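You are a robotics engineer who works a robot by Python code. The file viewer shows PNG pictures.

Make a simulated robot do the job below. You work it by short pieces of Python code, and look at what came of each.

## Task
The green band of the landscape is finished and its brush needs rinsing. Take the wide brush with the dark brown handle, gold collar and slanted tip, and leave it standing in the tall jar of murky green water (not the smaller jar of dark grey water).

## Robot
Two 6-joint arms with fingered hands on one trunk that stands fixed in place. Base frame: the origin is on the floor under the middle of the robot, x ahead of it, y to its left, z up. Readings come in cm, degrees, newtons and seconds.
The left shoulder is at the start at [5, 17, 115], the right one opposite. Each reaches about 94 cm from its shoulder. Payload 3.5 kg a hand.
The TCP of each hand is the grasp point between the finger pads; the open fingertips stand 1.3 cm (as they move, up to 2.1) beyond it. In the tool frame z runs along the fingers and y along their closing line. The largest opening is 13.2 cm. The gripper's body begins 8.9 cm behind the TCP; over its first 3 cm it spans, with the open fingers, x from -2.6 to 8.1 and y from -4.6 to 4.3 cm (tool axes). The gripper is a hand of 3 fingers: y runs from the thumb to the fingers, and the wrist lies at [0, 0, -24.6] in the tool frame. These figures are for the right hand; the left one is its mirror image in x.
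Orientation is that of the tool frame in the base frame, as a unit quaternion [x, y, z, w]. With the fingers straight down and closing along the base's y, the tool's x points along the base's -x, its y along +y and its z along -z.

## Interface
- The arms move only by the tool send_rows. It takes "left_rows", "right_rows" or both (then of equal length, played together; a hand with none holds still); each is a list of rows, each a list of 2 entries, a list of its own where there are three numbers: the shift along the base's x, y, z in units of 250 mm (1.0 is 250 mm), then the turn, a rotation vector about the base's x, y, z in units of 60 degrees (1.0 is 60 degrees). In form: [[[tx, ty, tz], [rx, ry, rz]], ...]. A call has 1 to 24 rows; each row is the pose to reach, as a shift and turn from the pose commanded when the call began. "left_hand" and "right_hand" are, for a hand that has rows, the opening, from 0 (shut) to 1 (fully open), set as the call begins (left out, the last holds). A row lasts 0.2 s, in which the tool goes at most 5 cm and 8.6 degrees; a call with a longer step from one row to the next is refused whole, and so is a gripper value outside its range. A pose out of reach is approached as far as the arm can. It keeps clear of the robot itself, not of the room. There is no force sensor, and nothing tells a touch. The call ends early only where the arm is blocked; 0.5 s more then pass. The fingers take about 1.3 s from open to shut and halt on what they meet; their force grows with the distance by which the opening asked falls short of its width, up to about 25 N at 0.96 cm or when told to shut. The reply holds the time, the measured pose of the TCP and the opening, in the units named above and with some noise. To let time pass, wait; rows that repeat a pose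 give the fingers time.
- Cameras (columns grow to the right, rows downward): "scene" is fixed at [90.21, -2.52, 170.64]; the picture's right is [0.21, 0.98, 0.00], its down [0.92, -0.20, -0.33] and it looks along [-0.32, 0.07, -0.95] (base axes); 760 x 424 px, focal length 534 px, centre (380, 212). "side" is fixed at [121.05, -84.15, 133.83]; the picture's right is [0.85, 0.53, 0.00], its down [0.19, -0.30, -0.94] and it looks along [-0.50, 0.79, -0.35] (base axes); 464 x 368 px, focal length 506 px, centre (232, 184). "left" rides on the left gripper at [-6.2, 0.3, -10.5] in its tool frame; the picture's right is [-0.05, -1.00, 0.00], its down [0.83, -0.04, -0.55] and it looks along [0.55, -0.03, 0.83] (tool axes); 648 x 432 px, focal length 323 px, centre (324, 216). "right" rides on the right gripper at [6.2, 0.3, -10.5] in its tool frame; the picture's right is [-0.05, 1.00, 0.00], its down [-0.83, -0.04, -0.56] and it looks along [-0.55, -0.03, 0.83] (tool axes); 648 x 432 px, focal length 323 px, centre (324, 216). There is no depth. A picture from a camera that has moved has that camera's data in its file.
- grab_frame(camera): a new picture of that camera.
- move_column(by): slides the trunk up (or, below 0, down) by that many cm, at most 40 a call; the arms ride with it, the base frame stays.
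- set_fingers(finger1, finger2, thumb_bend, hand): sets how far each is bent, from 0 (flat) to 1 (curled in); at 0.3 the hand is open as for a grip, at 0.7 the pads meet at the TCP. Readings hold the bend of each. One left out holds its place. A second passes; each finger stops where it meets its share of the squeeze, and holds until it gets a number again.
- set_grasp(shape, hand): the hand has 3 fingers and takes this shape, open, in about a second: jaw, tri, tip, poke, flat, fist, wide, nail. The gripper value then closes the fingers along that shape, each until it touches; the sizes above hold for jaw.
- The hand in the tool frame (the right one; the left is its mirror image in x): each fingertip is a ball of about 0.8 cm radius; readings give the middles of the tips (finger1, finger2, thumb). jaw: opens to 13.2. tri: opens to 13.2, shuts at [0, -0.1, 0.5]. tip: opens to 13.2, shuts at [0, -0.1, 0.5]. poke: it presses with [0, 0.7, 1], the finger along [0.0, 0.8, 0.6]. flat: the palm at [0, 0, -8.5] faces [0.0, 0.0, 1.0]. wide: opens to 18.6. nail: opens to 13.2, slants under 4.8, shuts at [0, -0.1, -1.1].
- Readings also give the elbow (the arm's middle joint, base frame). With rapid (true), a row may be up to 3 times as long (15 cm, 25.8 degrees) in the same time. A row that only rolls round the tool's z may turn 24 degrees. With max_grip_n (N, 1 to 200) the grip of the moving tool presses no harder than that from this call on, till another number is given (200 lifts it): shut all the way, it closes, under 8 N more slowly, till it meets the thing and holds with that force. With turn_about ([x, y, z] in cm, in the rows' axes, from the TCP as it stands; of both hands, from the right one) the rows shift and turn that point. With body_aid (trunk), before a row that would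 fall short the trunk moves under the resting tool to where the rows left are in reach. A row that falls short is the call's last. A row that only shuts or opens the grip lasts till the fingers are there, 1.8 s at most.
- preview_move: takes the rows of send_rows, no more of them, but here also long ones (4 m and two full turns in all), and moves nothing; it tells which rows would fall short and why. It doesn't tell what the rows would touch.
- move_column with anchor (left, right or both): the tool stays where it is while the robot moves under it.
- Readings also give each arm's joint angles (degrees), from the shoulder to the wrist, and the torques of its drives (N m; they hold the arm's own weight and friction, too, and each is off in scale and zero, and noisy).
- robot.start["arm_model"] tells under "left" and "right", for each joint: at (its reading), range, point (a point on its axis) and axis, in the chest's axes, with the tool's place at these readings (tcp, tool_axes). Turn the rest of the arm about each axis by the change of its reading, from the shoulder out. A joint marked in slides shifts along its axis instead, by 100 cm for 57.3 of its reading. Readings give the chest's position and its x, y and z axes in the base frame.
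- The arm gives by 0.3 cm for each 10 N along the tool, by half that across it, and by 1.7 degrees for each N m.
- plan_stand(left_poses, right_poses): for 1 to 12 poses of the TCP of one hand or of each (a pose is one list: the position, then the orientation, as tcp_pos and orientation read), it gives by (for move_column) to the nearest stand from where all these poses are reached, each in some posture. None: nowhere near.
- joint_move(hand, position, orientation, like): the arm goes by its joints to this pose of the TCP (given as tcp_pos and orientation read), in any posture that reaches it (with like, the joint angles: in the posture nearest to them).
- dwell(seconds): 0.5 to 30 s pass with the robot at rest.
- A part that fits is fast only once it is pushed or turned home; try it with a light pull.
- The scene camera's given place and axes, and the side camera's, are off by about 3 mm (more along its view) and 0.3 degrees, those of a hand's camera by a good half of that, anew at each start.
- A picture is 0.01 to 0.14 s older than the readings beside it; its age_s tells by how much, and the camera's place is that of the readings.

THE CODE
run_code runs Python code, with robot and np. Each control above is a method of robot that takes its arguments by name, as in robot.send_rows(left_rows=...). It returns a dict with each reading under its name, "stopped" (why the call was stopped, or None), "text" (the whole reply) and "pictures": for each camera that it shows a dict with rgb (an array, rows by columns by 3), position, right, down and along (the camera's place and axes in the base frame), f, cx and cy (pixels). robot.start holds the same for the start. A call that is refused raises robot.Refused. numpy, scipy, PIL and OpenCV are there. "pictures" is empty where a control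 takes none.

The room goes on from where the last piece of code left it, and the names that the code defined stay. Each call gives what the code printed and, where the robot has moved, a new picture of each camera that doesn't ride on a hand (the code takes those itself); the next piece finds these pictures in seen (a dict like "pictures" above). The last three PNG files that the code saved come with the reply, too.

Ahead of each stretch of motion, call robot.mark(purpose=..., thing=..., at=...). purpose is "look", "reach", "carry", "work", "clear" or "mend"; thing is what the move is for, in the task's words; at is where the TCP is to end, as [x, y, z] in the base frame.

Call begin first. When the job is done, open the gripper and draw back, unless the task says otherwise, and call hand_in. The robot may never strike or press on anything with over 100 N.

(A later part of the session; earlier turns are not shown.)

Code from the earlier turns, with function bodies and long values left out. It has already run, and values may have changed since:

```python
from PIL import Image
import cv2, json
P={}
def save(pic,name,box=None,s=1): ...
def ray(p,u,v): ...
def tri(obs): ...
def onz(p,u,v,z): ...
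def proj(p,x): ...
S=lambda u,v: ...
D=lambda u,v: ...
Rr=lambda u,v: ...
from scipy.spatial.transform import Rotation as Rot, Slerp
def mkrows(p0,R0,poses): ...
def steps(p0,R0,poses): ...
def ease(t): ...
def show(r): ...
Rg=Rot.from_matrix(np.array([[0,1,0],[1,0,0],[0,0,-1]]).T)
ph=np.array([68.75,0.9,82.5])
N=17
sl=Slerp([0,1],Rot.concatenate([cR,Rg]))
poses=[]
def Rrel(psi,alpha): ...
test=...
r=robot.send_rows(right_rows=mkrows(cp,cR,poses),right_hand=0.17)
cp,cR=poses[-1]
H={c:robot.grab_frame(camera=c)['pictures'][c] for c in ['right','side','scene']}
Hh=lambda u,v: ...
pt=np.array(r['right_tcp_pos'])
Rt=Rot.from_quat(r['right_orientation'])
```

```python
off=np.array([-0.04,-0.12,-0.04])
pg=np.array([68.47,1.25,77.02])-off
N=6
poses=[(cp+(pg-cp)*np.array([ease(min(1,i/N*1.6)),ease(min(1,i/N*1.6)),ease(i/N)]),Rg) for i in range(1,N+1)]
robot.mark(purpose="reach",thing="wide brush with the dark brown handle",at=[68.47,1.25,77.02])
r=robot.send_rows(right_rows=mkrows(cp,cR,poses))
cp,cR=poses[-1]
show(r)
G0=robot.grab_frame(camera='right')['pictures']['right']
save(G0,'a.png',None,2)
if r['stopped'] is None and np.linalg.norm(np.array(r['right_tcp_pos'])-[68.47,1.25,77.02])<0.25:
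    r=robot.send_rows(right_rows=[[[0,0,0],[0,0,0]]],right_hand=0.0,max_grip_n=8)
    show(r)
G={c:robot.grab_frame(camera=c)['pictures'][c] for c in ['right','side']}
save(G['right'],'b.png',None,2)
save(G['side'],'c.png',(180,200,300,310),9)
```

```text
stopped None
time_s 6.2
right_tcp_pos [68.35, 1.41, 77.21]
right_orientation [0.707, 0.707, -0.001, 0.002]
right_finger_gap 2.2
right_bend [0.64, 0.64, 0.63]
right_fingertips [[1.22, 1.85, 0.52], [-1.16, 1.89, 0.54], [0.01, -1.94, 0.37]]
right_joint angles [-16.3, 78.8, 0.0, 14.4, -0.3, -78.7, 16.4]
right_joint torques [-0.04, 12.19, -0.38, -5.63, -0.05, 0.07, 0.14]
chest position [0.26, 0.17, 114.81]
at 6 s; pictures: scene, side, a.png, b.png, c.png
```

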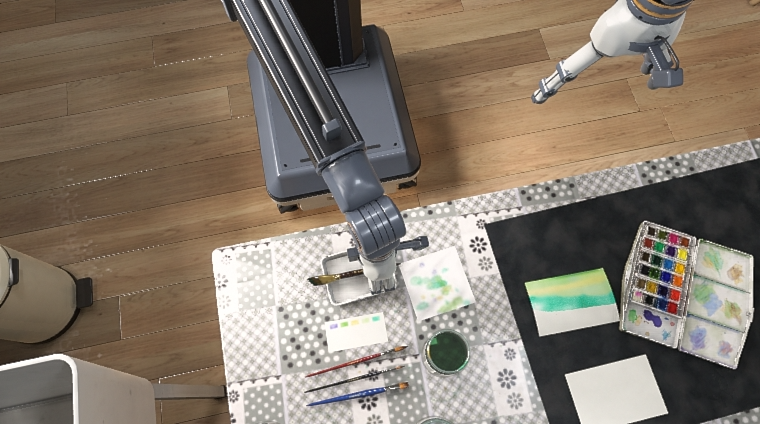

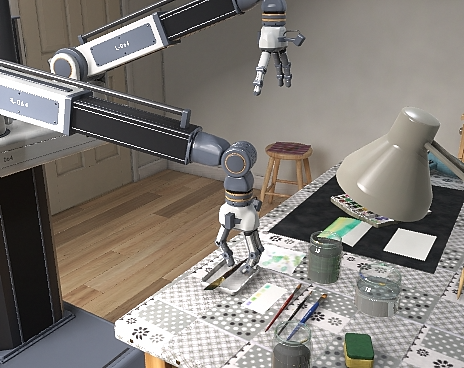

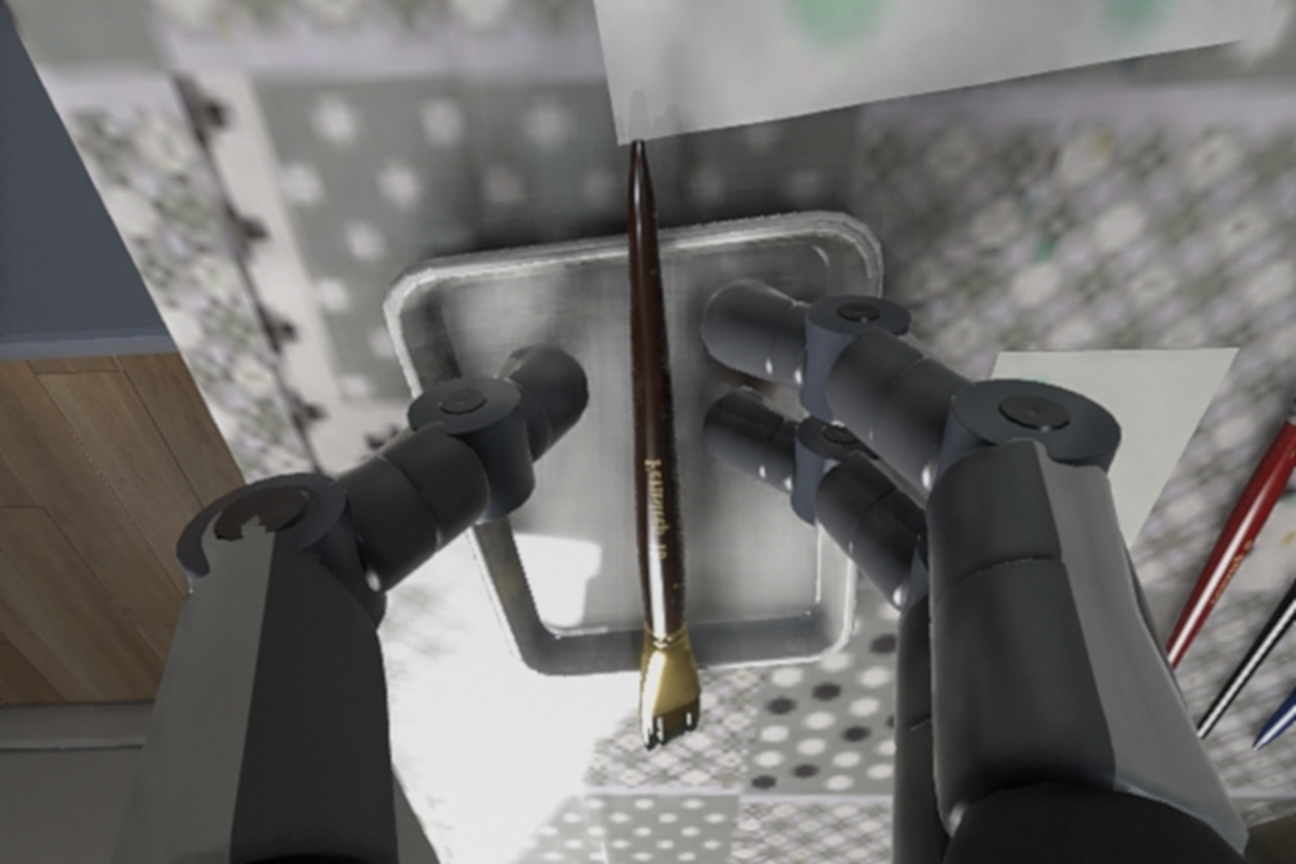

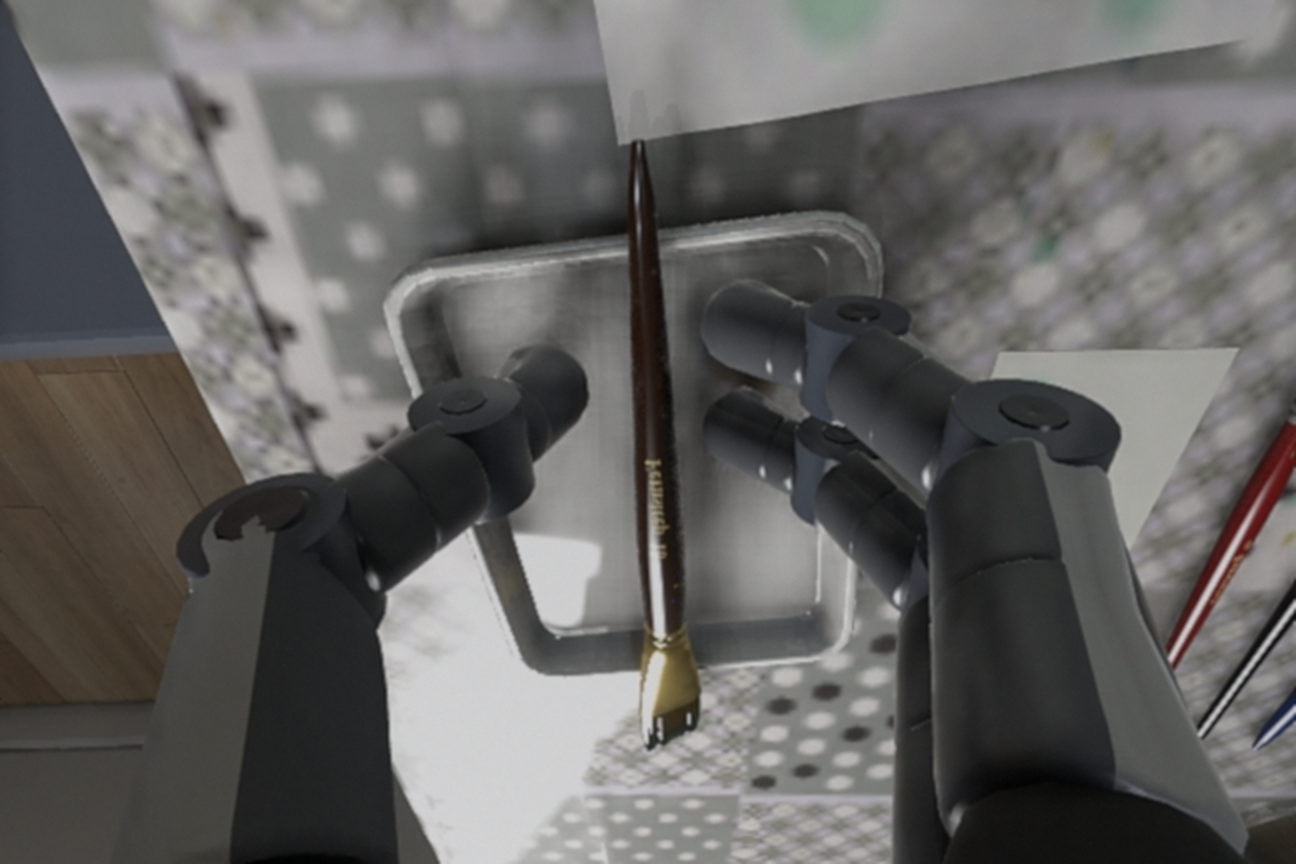

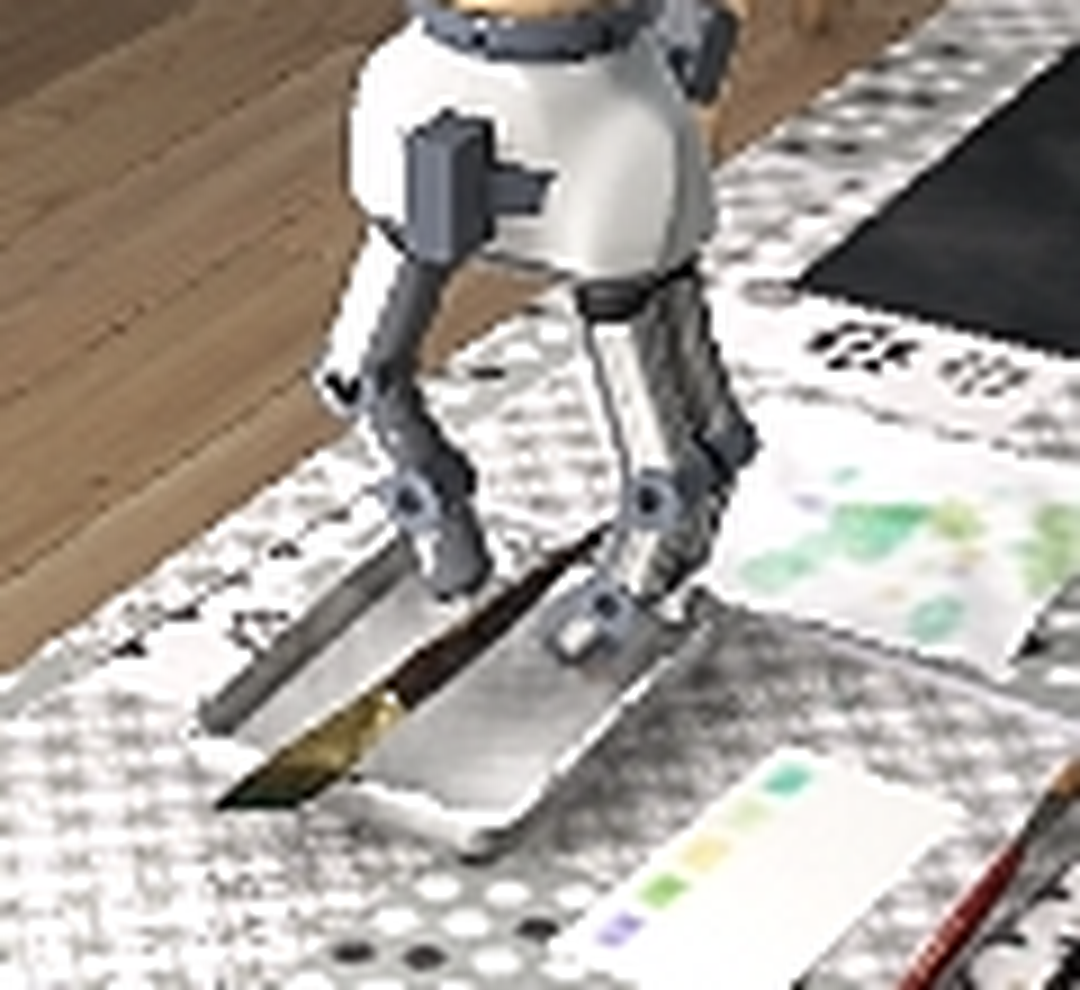

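```python
Gg=lambda u,v:(G['right'],u/2,v/2)
print(G0['position'],G['right']['position'])
rs=[robot.grab_frame(camera='right') for _ in range(4)]
print([x.get('right_tcp_pos') for x in rs],[x['pictures']['right']['position'] for x in rs])
for n,o in dict(end=[Rr(785,324),Hh(626,69),Gg(638,141)],junc=[Hh(650,481),Gg(665,637)],text=[Hh(640,325),Gg(653,461)],cTR=[Hh(906,248),Gg(1000,352)],cBR=[Hh(1092,245),Gg(1238,348)],tip=[Hh(641,599),Gg(649,749)]).items():
    print(n,*tri(o))
for u,v in [(638,141),(645,250),(651,350),(657,450),(665,637)]: print(onz(*Gg(u,v),76.65).round(2))
```

```text
[68.58  7.56 87.66] [68.58  7.56 87.66]
[None, None, None, None] [array([68.58,  7.56, 87.66]), array([68.58,  7.56, 87.66]), array([68.58,  7.56, 87.66]), array([68.58,  7.56, 87.66])]
end [68.44  5.66 76.69] [0.03, 0.04, 0.07]
junc [68.39 -5.29 77.49] [0.04, 0.04]
text [68.37 -0.33 77.01] [0.06, 0.06]
cTR [76.01  0.68 74.94] [0.01, 0.01]
cBR [81.3   0.45 74.86] [0.0, 0.0]
tip [ 67.73 -11.25  76.85] [0.07, 0.07]
[68.37  5.68 76.65]
[68.38  3.94 76.65]
[68.39  2.01 76.65]
[68.4  -0.32 76.65]
[68.33 -6.35 76.65]
at 6 s; pictures: none, as the robot has not moved
```

```python
r=robot.send_rows(right_rows=[[[0,0,0],[0,0,0]]],right_hand=0.0,max_grip_n=7)
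show(r)
G1={c:robot.grab_frame(camera=c)['pictures'][c] for c in ['right','side']}
save(G1['right'],'b.png',None,2)
save(G1['side'],'c.png',(180,200,300,310),9)
```

```text
stopped None
time_s 7.6
right_tcp_pos [68.35, 1.41, 77.22]
right_orientation [0.707, 0.707, -0.001, 0.002]
right_finger_gap 0.42
right_bend [0.69, 0.68, 0.69]
right_fingertips [[1.18, 0.95, 0.47], [-1.12, 1.08, 0.43], [-0.03, -1.15, 0.38]]
right_joint angles [-16.3, 78.8, 0.0, 14.4, -0.3, -78.7, 16.4]
right_joint torques [-0.01, 12.41, -0.13, -5.29, -0.01, 0.13, 0.0]
chest position [0.26, 0.17, 114.81]
at 8 s; pictures: scene, side, b.png, c.png
```

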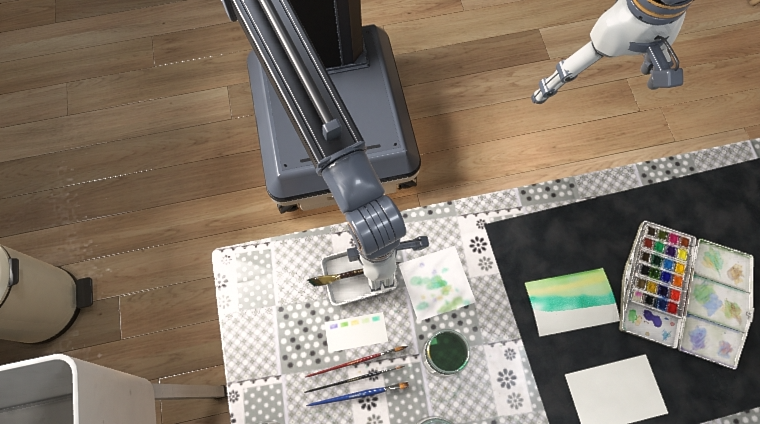

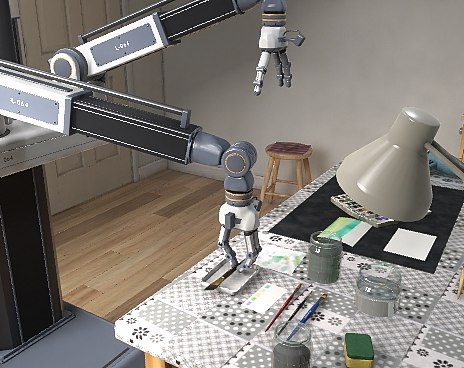

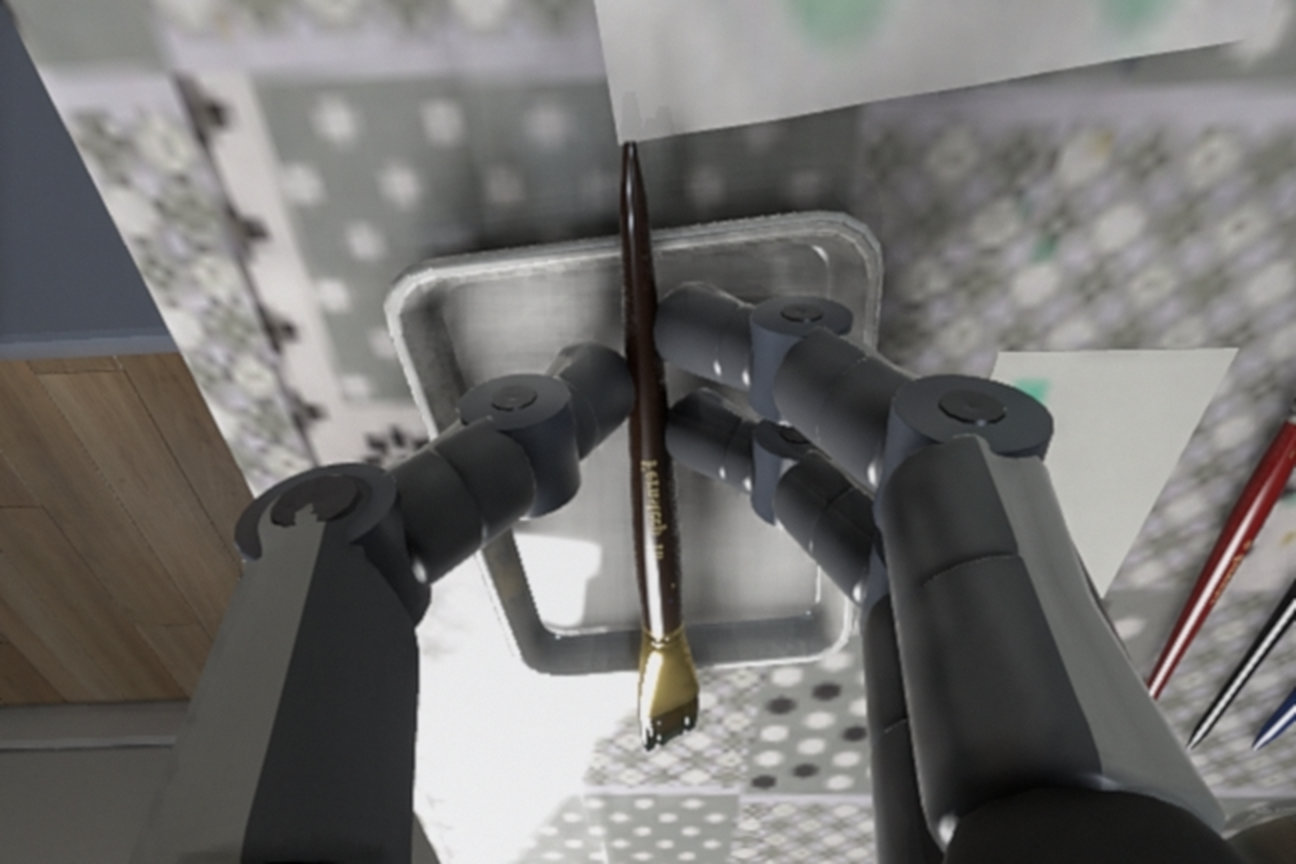

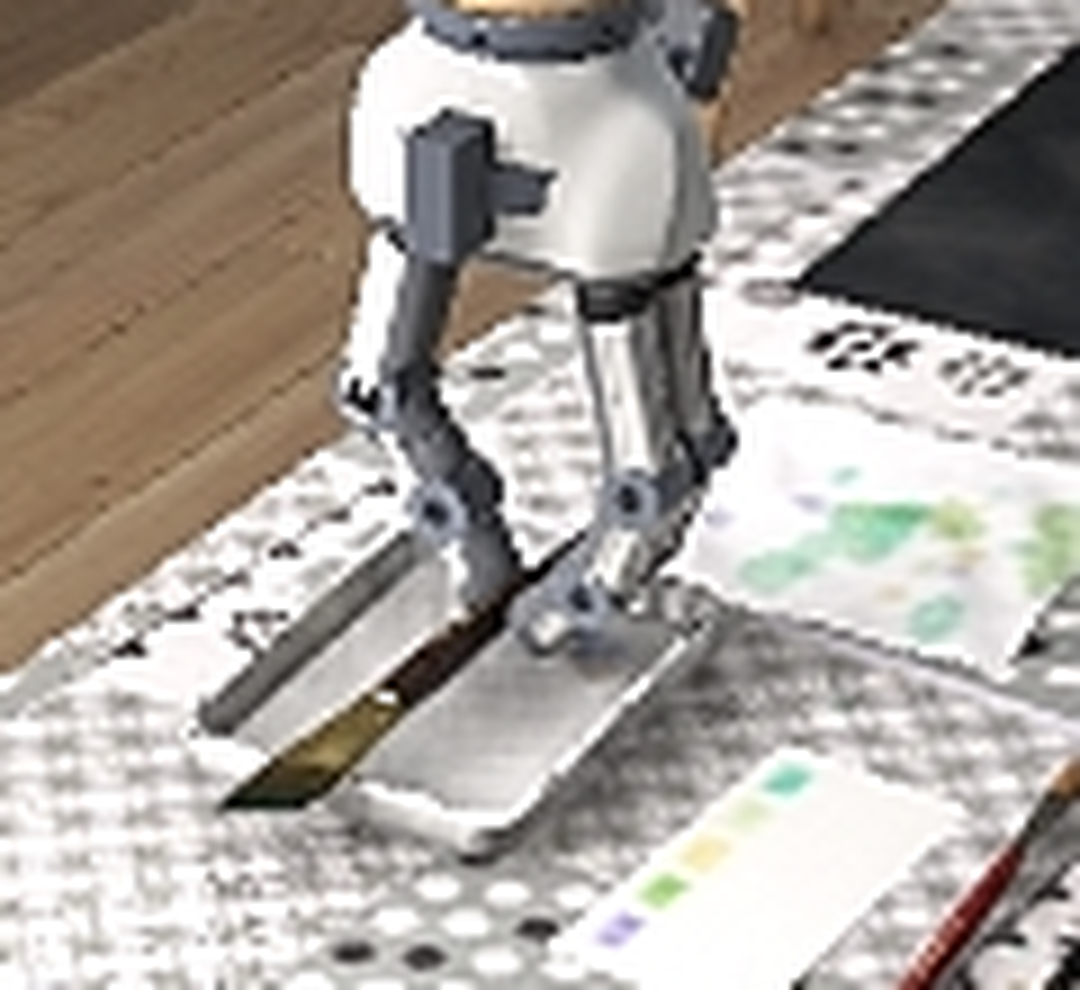

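```python
tipT=np.array([-12.65,0.0,0.45])
J=np.array([85.9,9.1,85.1]);psi=30;u=np.array([np.cos(np.radians(psi)),np.sin(np.radians(psi)),0])
Rf=Rrel(psi,20)
tiph=J-0.5*u+[0,0,3.0]
ph=tiph-Rf.apply(tipT);print(ph)
N=24
sl=Slerp([0,1],Rot.concatenate([cR,Rf]))
poses=[]
cl=lambda x:min(1,max(0,x))
for i in range(1,N+1):
    t=i/N
    a=ease(cl((t-0.17)/0.83));b=ease(cl((t-0.2)/0.8));c=ease(cl(t/0.85))
    p=cp+(ph-cp)*np.array([b,b,c]);R=sl(a)
    poses.append((p,R));tp=p+R.apply(tipT)
    print(i,p.round(1),tp.round(1),round(np.linalg.norm((tp-J)[:2]),1))
print(steps(cp,cR,poses))
print(robot.preview_move(right_rows=mkrows(cp,cR,poses))['text'])
pf=J-0.9*u+[0,0,-9.4]-Rf.apply(tipT);print(pf)
print(robot.preview_move(right_rows=mkrows(cp,cR,[poses[11],poses[-1],(pf,Rf),(pf-Rf.apply([0,0,8])+[0,0,4],Rf)]))['text'])
```

```text
[ 88.84768472  10.80184657 100.14102072]
1 [68.5  1.4 77.2] [ 68.5 -11.3  76.8] 26.8
2 [68.5  1.4 77.7] [ 68.5 -11.3  77.2] 26.8
3 [68.5  1.4 78.4] [ 68.5 -11.3  78. ] 26.8
4 [68.5  1.4 79.4] [ 68.5 -11.3  78.9] 26.8
5 [68.5  1.4 80.5] [ 68.4 -11.3  80. ] 26.8
6 [68.7  1.5 81.9] [ 68.4 -11.2  81.1] 26.7
7 [69.2  1.7 83.3] [ 68.6 -10.9  82.1] 26.4
8 [70.   2.1 84.9] [ 68.9 -10.4  83. ] 25.8
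9 [71.   2.5 86.6] [69.4 -9.8 83.9] 25.0
10 [72.2  3.1 88.3] [70.  -8.9 84.8] 24.0
11 [73.5  3.7 90. ] [70.8 -7.9 85.5] 22.7
12 [74.9  4.4 91.6] [71.8 -6.6 86.2] 21.1
13 [76.5  5.1 93.2] [72.9 -5.2 86.8] 19.3
14 [78.   5.8 94.8] [74.1 -3.6 87.3] 17.4
15 [79.6  6.5 96.1] [75.5 -2.  87.7] 15.2
16 [81.2  7.3 97.4] [76.9 -0.2 88.1] 13.0
17 [82.7  8.  98.4] [78.4  1.5 88.4] 10.7
18 [84.1  8.6 99.3] [79.9  3.2 88.6] 8.4
19 [85.4  9.2 99.8] [81.3  4.7 88.7] 6.3
20 [ 86.6   9.7 100.1] [82.7  6.1 88.6] 4.4
21 [ 87.5  10.2 100.1] [83.8  7.2 88.4] 2.8
22 [ 88.2  10.5 100.1] [84.7  8.1 88.2] 1.6
23 [ 88.7  10.7 100.1] [85.3  8.7 88.1] 0.8
24 [ 88.8  10.8 100.1] [85.5  8.9 88.1] 0.5
[(0.16, 0.0), (0.46, 0.0), (0.73, 0.0), (0.96, 0.0), (1.17, 0.6), (1.36, 1.8), (1.58, 2.9), (1.79, 3.8), (1.98, 4.7), (2.13, 5.3), (2.24, 5.9), (2.3, 6.3), (2.33, 6.6), (2.31, 6.7), (2.24, 6.7), (2.12, 6.6), (1.97, 6.3), (1.77, 5.9), (1.54, 5.4), (1.29, 4.7), (1.04, 3.9), (0.79, 3.0), (0.5, 1.9), (0.18, 0.7)]
every row is in reach
right fingertips at the last pose, as now bent (base frame): [[90.0, 10.3, 101.2], [89.3, 9.8, 98.9], [88.5, 11.9, 100.1]]
[88.50127456 10.60184657 87.74102072]
every row is in reach
right fingertips at the last pose, as now bent (base frame): [[83.1, 6.4, 95.5], [82.5, 5.9, 93.3], [81.6, 7.9, 94.4]]
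at 8 s; pictures: scene, side
```

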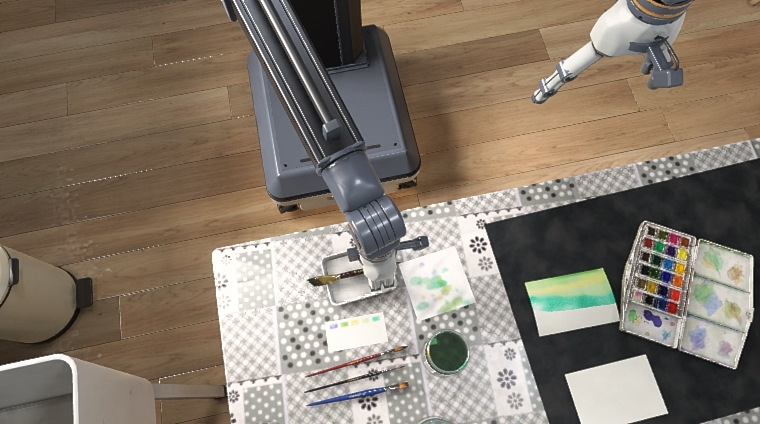

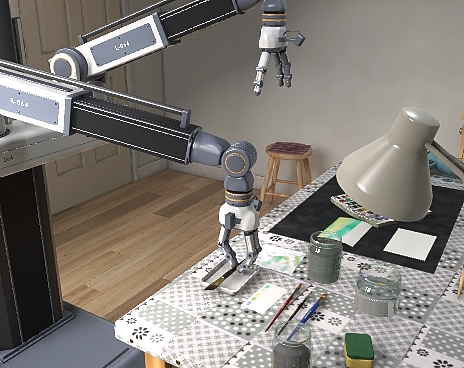

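```python
robot.mark(purpose="carry",thing="wide brush, to the tall jar of murky green water",at=[88.5,10.6,87.7])
r=robot.send_rows(right_rows=mkrows(cp,cR,poses))
cp,cR=poses[-1]
show(r)
K={c:robot.grab_frame(camera=c)['pictures'][c] for c in ['right','side','scene']}
print({k:v for k,v in K['right'].items() if k!='rgb'})
save(K['right'],'a.png',None,2)
save(K['side'],'b.png',(270,130,390,295),7)
save(K['scene'],'c.png',(390,290,510,410),8)
```

```text
stopped None
time_s 12.9
right_tcp_pos [88.75, 10.66, 100.07]
right_orientation [0.794, 0.211, 0.551, -0.147]
right_finger_gap 0.31
right_bend [0.69, 0.68, 0.69]
right_fingertips [[1.25, 0.89, 0.52], [-1.25, 1.01, 0.57], [-0.03, -1.15, 0.38]]
right_joint angles [-14.3, 84.6, 0.0, 13.7, 44.2, -21.2, 42.4]
right_joint torques [-0.09, 13.32, -0.79, -3.61, 0.2, 0.73, 0.04]
chest position [0.27, 0.17, 114.81]
{'position': array([ 82.12,   6.63, 109.61]), 'right': array([ 0.4811, -0.8753, -0.0501]), 'down': array([-0.7236, -0.364 , -0.5864]), 'along': array([ 0.495 ,  0.3184, -0.8085]), 'f': 322.6, 'cx': 324.0, 'cy': 216.0, 'age_s': 0.03}
at 13 s; pictures: scene, side, a.png, b.png, c.png
```

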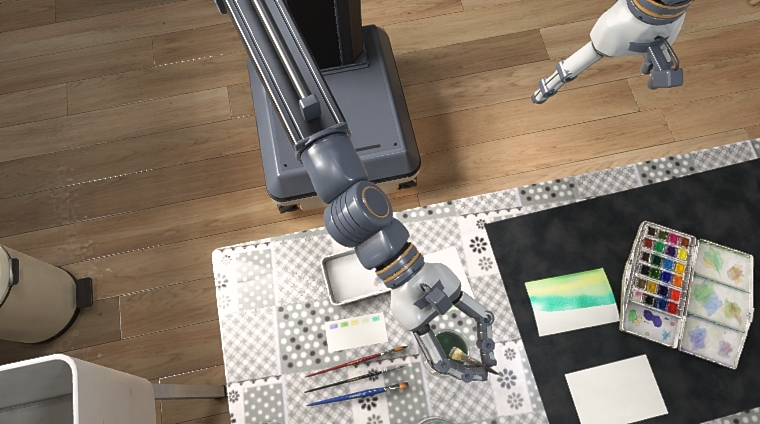

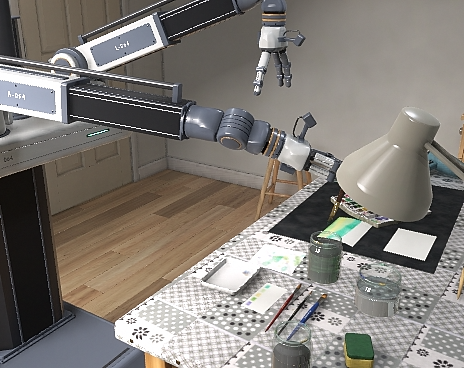

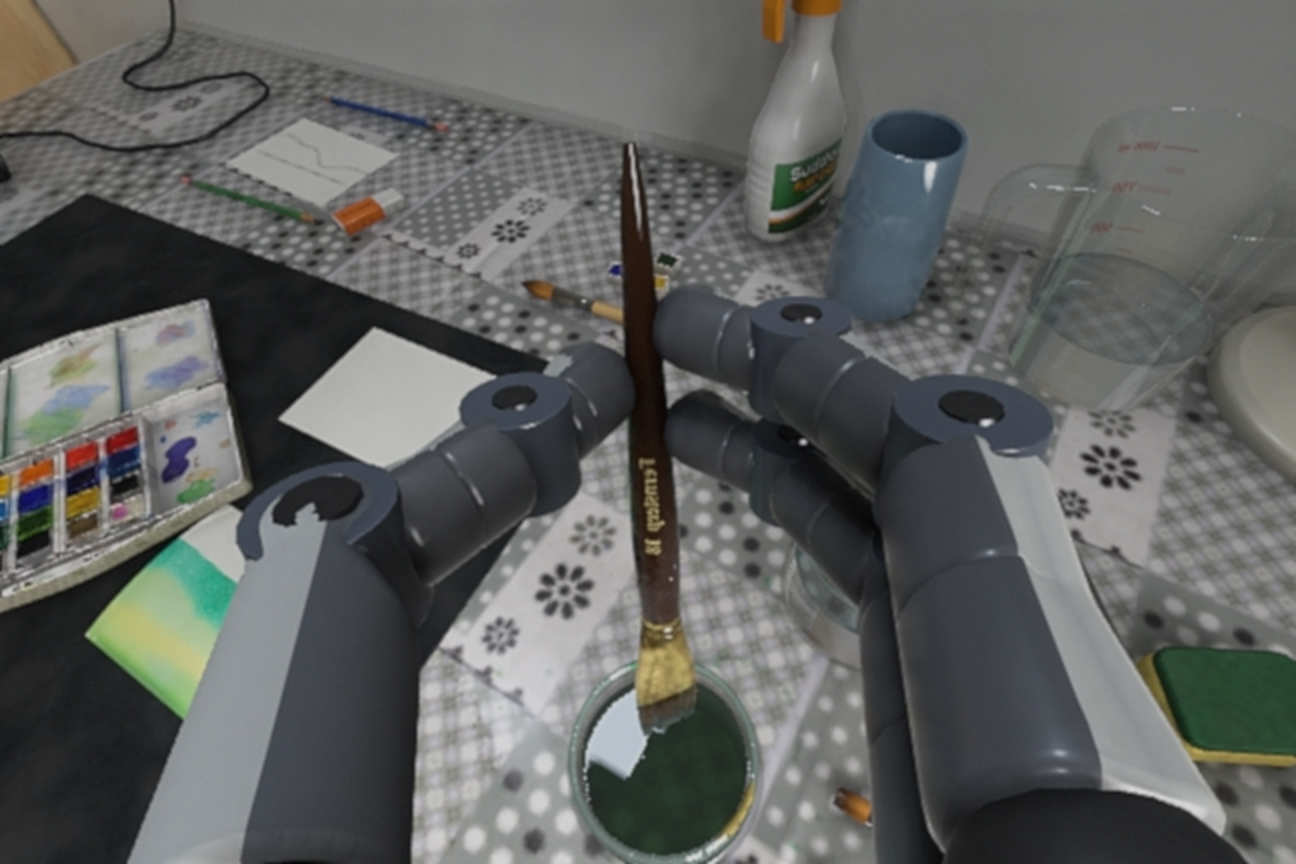

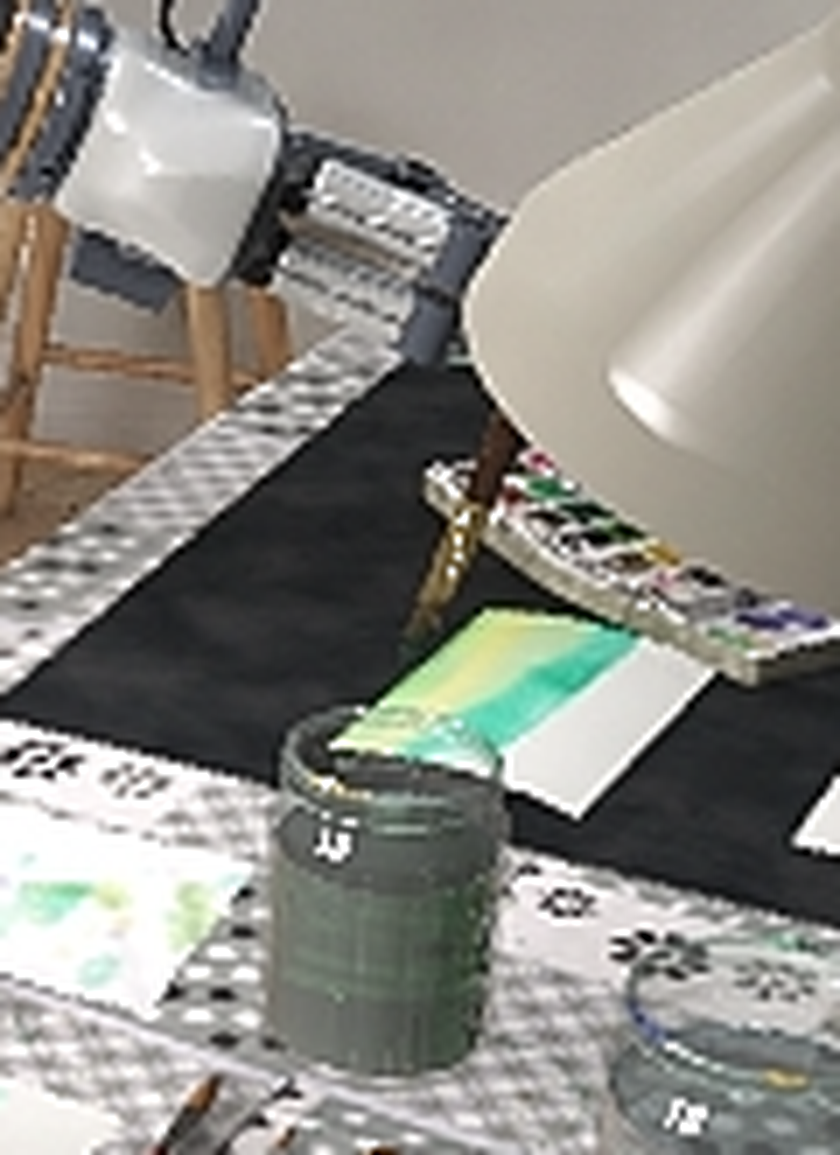

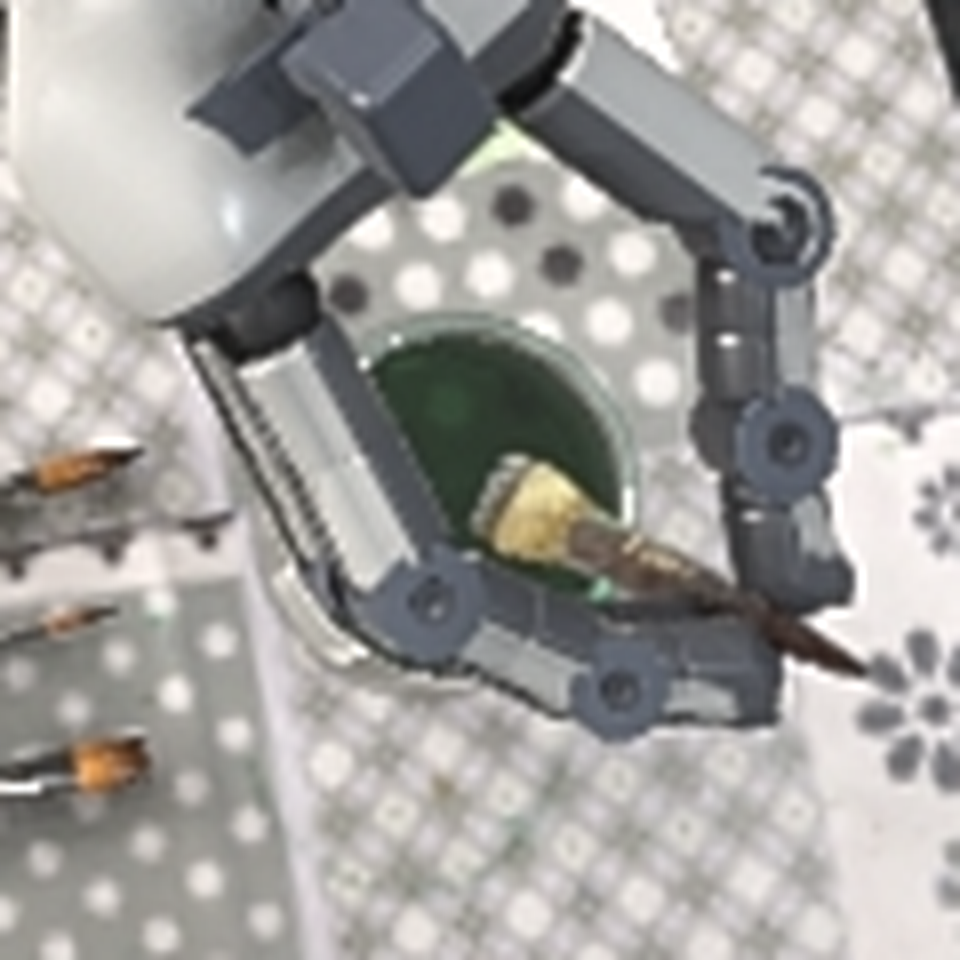

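```python
Kk=lambda u,v:(K['right'],u/2,v/2)
Ks=lambda u,v:(K['side'],270+u/7,130+v/7)
Kc=lambda u,v:(K['scene'],390+u/8,290+v/8)
pt=np.array(r['right_tcp_pos']);Rt=Rot.from_quat(r['right_orientation'])
for n,o in dict(tip=[Kk(643,736),Ks(400,658),Kc(503,456)],junc=[Kk(661,623),Ks(473,503),Kc(570,535)],end=[Kk(629,143),Kc(870,677)]).items():
    x,e=tri(o);print(n,x,e,Rt.inv().apply(x-pt).round(2))
from scipy.optimize import least_squares
def fitc(pts):
    pts=np.array(pts)[:,:2]
    s=least_squares(lambda q:np.linalg.norm(pts-q[:2],axis=1)-q[2],[*pts.mean(0),3]);return s.x.round(2),np.abs(s.fun).max().round(2)
for z in (84.8,85.1,85.4):
    print(z,'hand outer',fitc([onz(*Kk(u,v),z) for u,v in [(569,760),(762,760),(590,697),(620,669),(712,670),(742,700),(590,828),(742,830)]]),
     'scene outer',fitc([onz(P['scene'],410+u/12,315+v/12,z) for u,v in [(450,170),(720,440),(195,430),(460,705),(640,240),(275,250),(650,620)]]))
# tip in the tool frame from the hand camera: distance from grasp kept
o,d=ray(*Kk(643,736));oT=Rt.inv().apply(o-pt);dT=Rt.inv().apply(d)
for xx in (-12.5,-12.65): print(oT+dT*(xx-oT[0])/dT[0])
im=cv2.resize(K['side']['rgb'][200:295,295:360],None,fx=10,fy=10,interpolation=cv2.INTER_CUBIC)
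for z,rad in [(85.1,3.4),(75,3.6),(75.5,3.3)]:
    for a in np.linspace(0,6.28,40):
        q=(proj(K['side'],[86.03+rad*np.cos(a),9.15+rad*np.sin(a),z])-[295,200])*10
        cv2.circle(im,tuple(map(int,q)),2,(255,0,0) if z!=75.5 else (0,0,255),-1)
Image.fromarray(im).save('a.png')
save(K['right'],'b.png',(270,290,400,432),7)
```

```text
tip [85.51  9.77 87.9 ] [0.38, 0.28, 0.16] [-12.54  -0.83   1.21]
junc [87.37  9.85 93.33] [0.42, 0.34, 0.21] [-6.87  0.02  0.86]
end [ 90.76  11.99 103.77] [0.08, 0.08] [ 4.31 -0.16  0.96]
84.8 hand outer (array([85.41,  9.19,  3.35]), np.float64(0.02)) scene outer (array([85.93,  9.3 ,  3.38]), np.float64(0.09))
85.1 hand outer (array([85.37,  9.16,  3.31]), np.float64(0.02)) scene outer (array([85.94,  9.26,  3.37]), np.float64(0.09))
85.4 hand outer (array([85.33,  9.13,  3.27]), np.float64(0.02)) scene outer (array([85.96,  9.22,  3.36]), np.float64(0.09))
[-12.5         -0.95062341   0.76763373]
[-12.65        -0.95978743   0.85871316]
at 13 s; pictures: a.png, b.png
```

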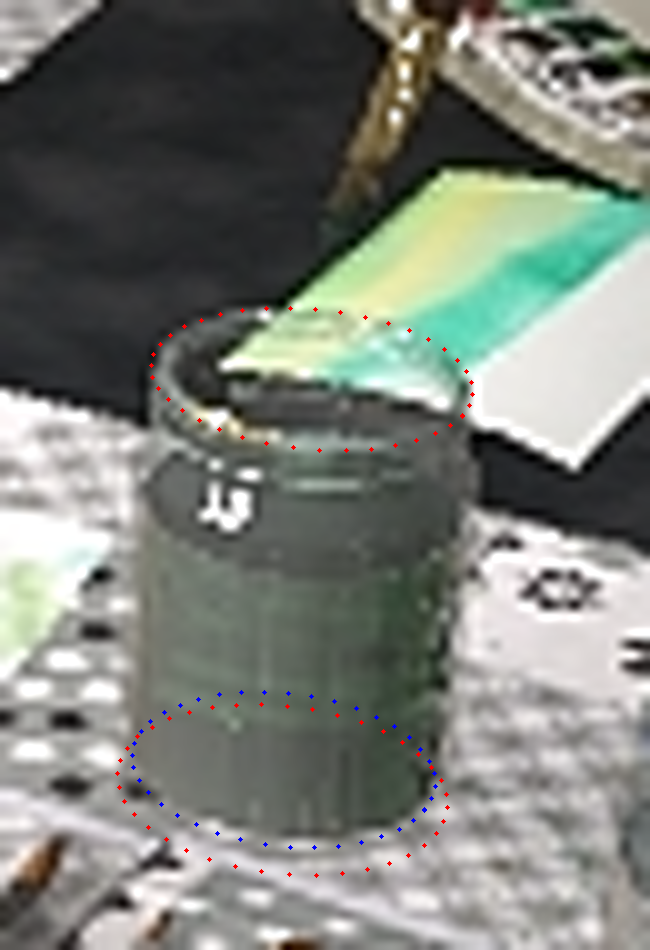

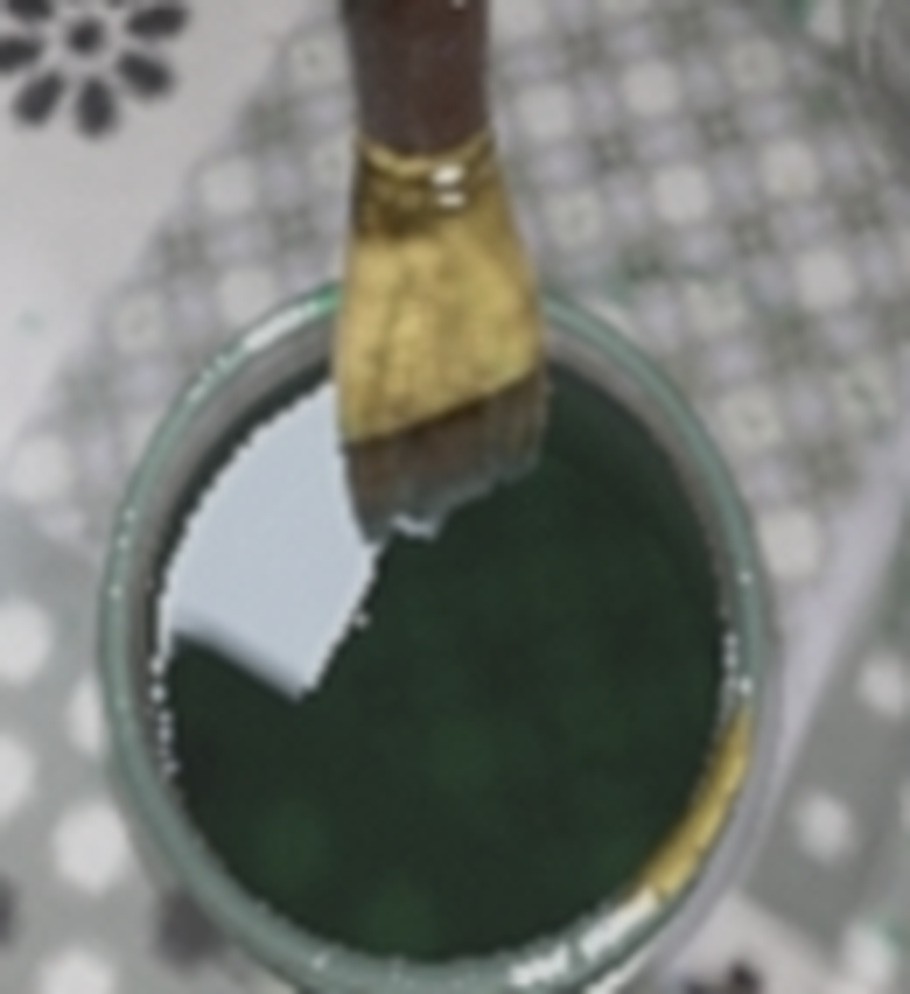

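```python
tipT=np.array([-12.6,-0.1,0.85])
J=np.array([85.45,9.17,85.0])
Rf2=Rrel(psi,22)
off=np.array([-0.1,-0.12,0.03])
tipf=J-1.15*u;tipf[2]=75.85
pf=tipf-Rf2.apply(tipT)-off;print(pf)
N=12
sl=Slerp([0,1],Rot.concatenate([cR,Rf2]))
poses=[]
for i in range(1,N+1):
    t=i/N
    a=ease(cl(t*1.3));c=ease(t)
    p=cp+(pf-cp)*np.array([a,a,c]);R=sl(a);poses.append((p,R))
    tp=p+off+R.apply(tipT);gp=p+off+R.apply([0,-0.1,0.55])
    cr=tp+(gp-tp)*(85-tp[2])/(gp[2]-tp[2])
    print(i,tp.round(2),'rim crossing',round((cr-J)@u,2),'low finger',(p+off+R.apply([-1.25,1,0.55]))[2].round(2))
print(robot.preview_move(right_rows=mkrows(cp,cR,poses))['text'])
robot.mark(purpose="carry",thing="wide brush, into the tall jar of murky green water",at=[float(x) for x in pf.round(1)])
r=robot.send_rows(right_rows=mkrows(cp,cR,poses))
cp,cR=poses[-1]
show(r)
L={c:robot.grab_frame(camera=c)['pictures'][c] for c in ['right','side','scene']}
save(L['right'],'a.png',None,2)
save(L['side'],'b.png',(270,170,390,295),8)
save(L['scene'],'c.png',(390,290,510,410),8)
```

```text
[88.00922794 10.59436586 87.82093217]
1 [85.62  9.   87.8 ] rim crossing -0.89 low finger 98.57
2 [85.51  8.96 87.14] rim crossing -0.78 low finger 97.9
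3 [85.36  8.91 86.15] rim crossing -0.61 low finger 96.88
4 [85.17  8.85 84.9 ] rim crossing -0.36 low finger 95.61
5 [84.98  8.78 83.48] rim crossing -0.06 low finger 94.17
6 [84.79  8.71 81.97] rim crossing 0.31 low finger 92.65
7 [84.63  8.66 80.46] rim crossing 0.72 low finger 91.12
8 [84.51  8.62 79.04] rim crossing 1.14 low finger 89.68
9 [84.46  8.6  77.77] rim crossing 1.57 low finger 88.41
10 [84.45  8.6  76.76] rim crossing 1.95 low finger 87.4
11 [84.45  8.6  76.09] rim crossing 2.2 low finger 86.73
12 [84.45  8.6  75.85] rim crossing 2.3 low finger 86.49
every row is in reach
right fingertips at the last pose, as now bent (base frame): [[89.1, 10.2, 88.8], [88.5, 9.7, 86.6], [87.6, 11.7, 87.7]]
stopped None
time_s 15.9
right_tcp_pos [88.0, 10.48, 87.82]
right_orientation [0.8, 0.213, 0.542, -0.145]
right_finger_gap 0.31
right_bend [0.69, 0.68, 0.69]
right_fingertips [[1.25, 0.89, 0.52], [-1.25, 1.01, 0.57], [-0.03, -1.15, 0.38]]
right_joint angles [-14.3, 74.7, 0.0, 14.5, 64.0, -16.1, 21.1]
right_joint torques [-0.07, 13.68, -0.62, -7.16, 0.19, 0.53, 0.12]
chest position [0.26, 0.17, 114.81]
at 16 s; pictures: scene, side, a.png, b.png, c.png
```

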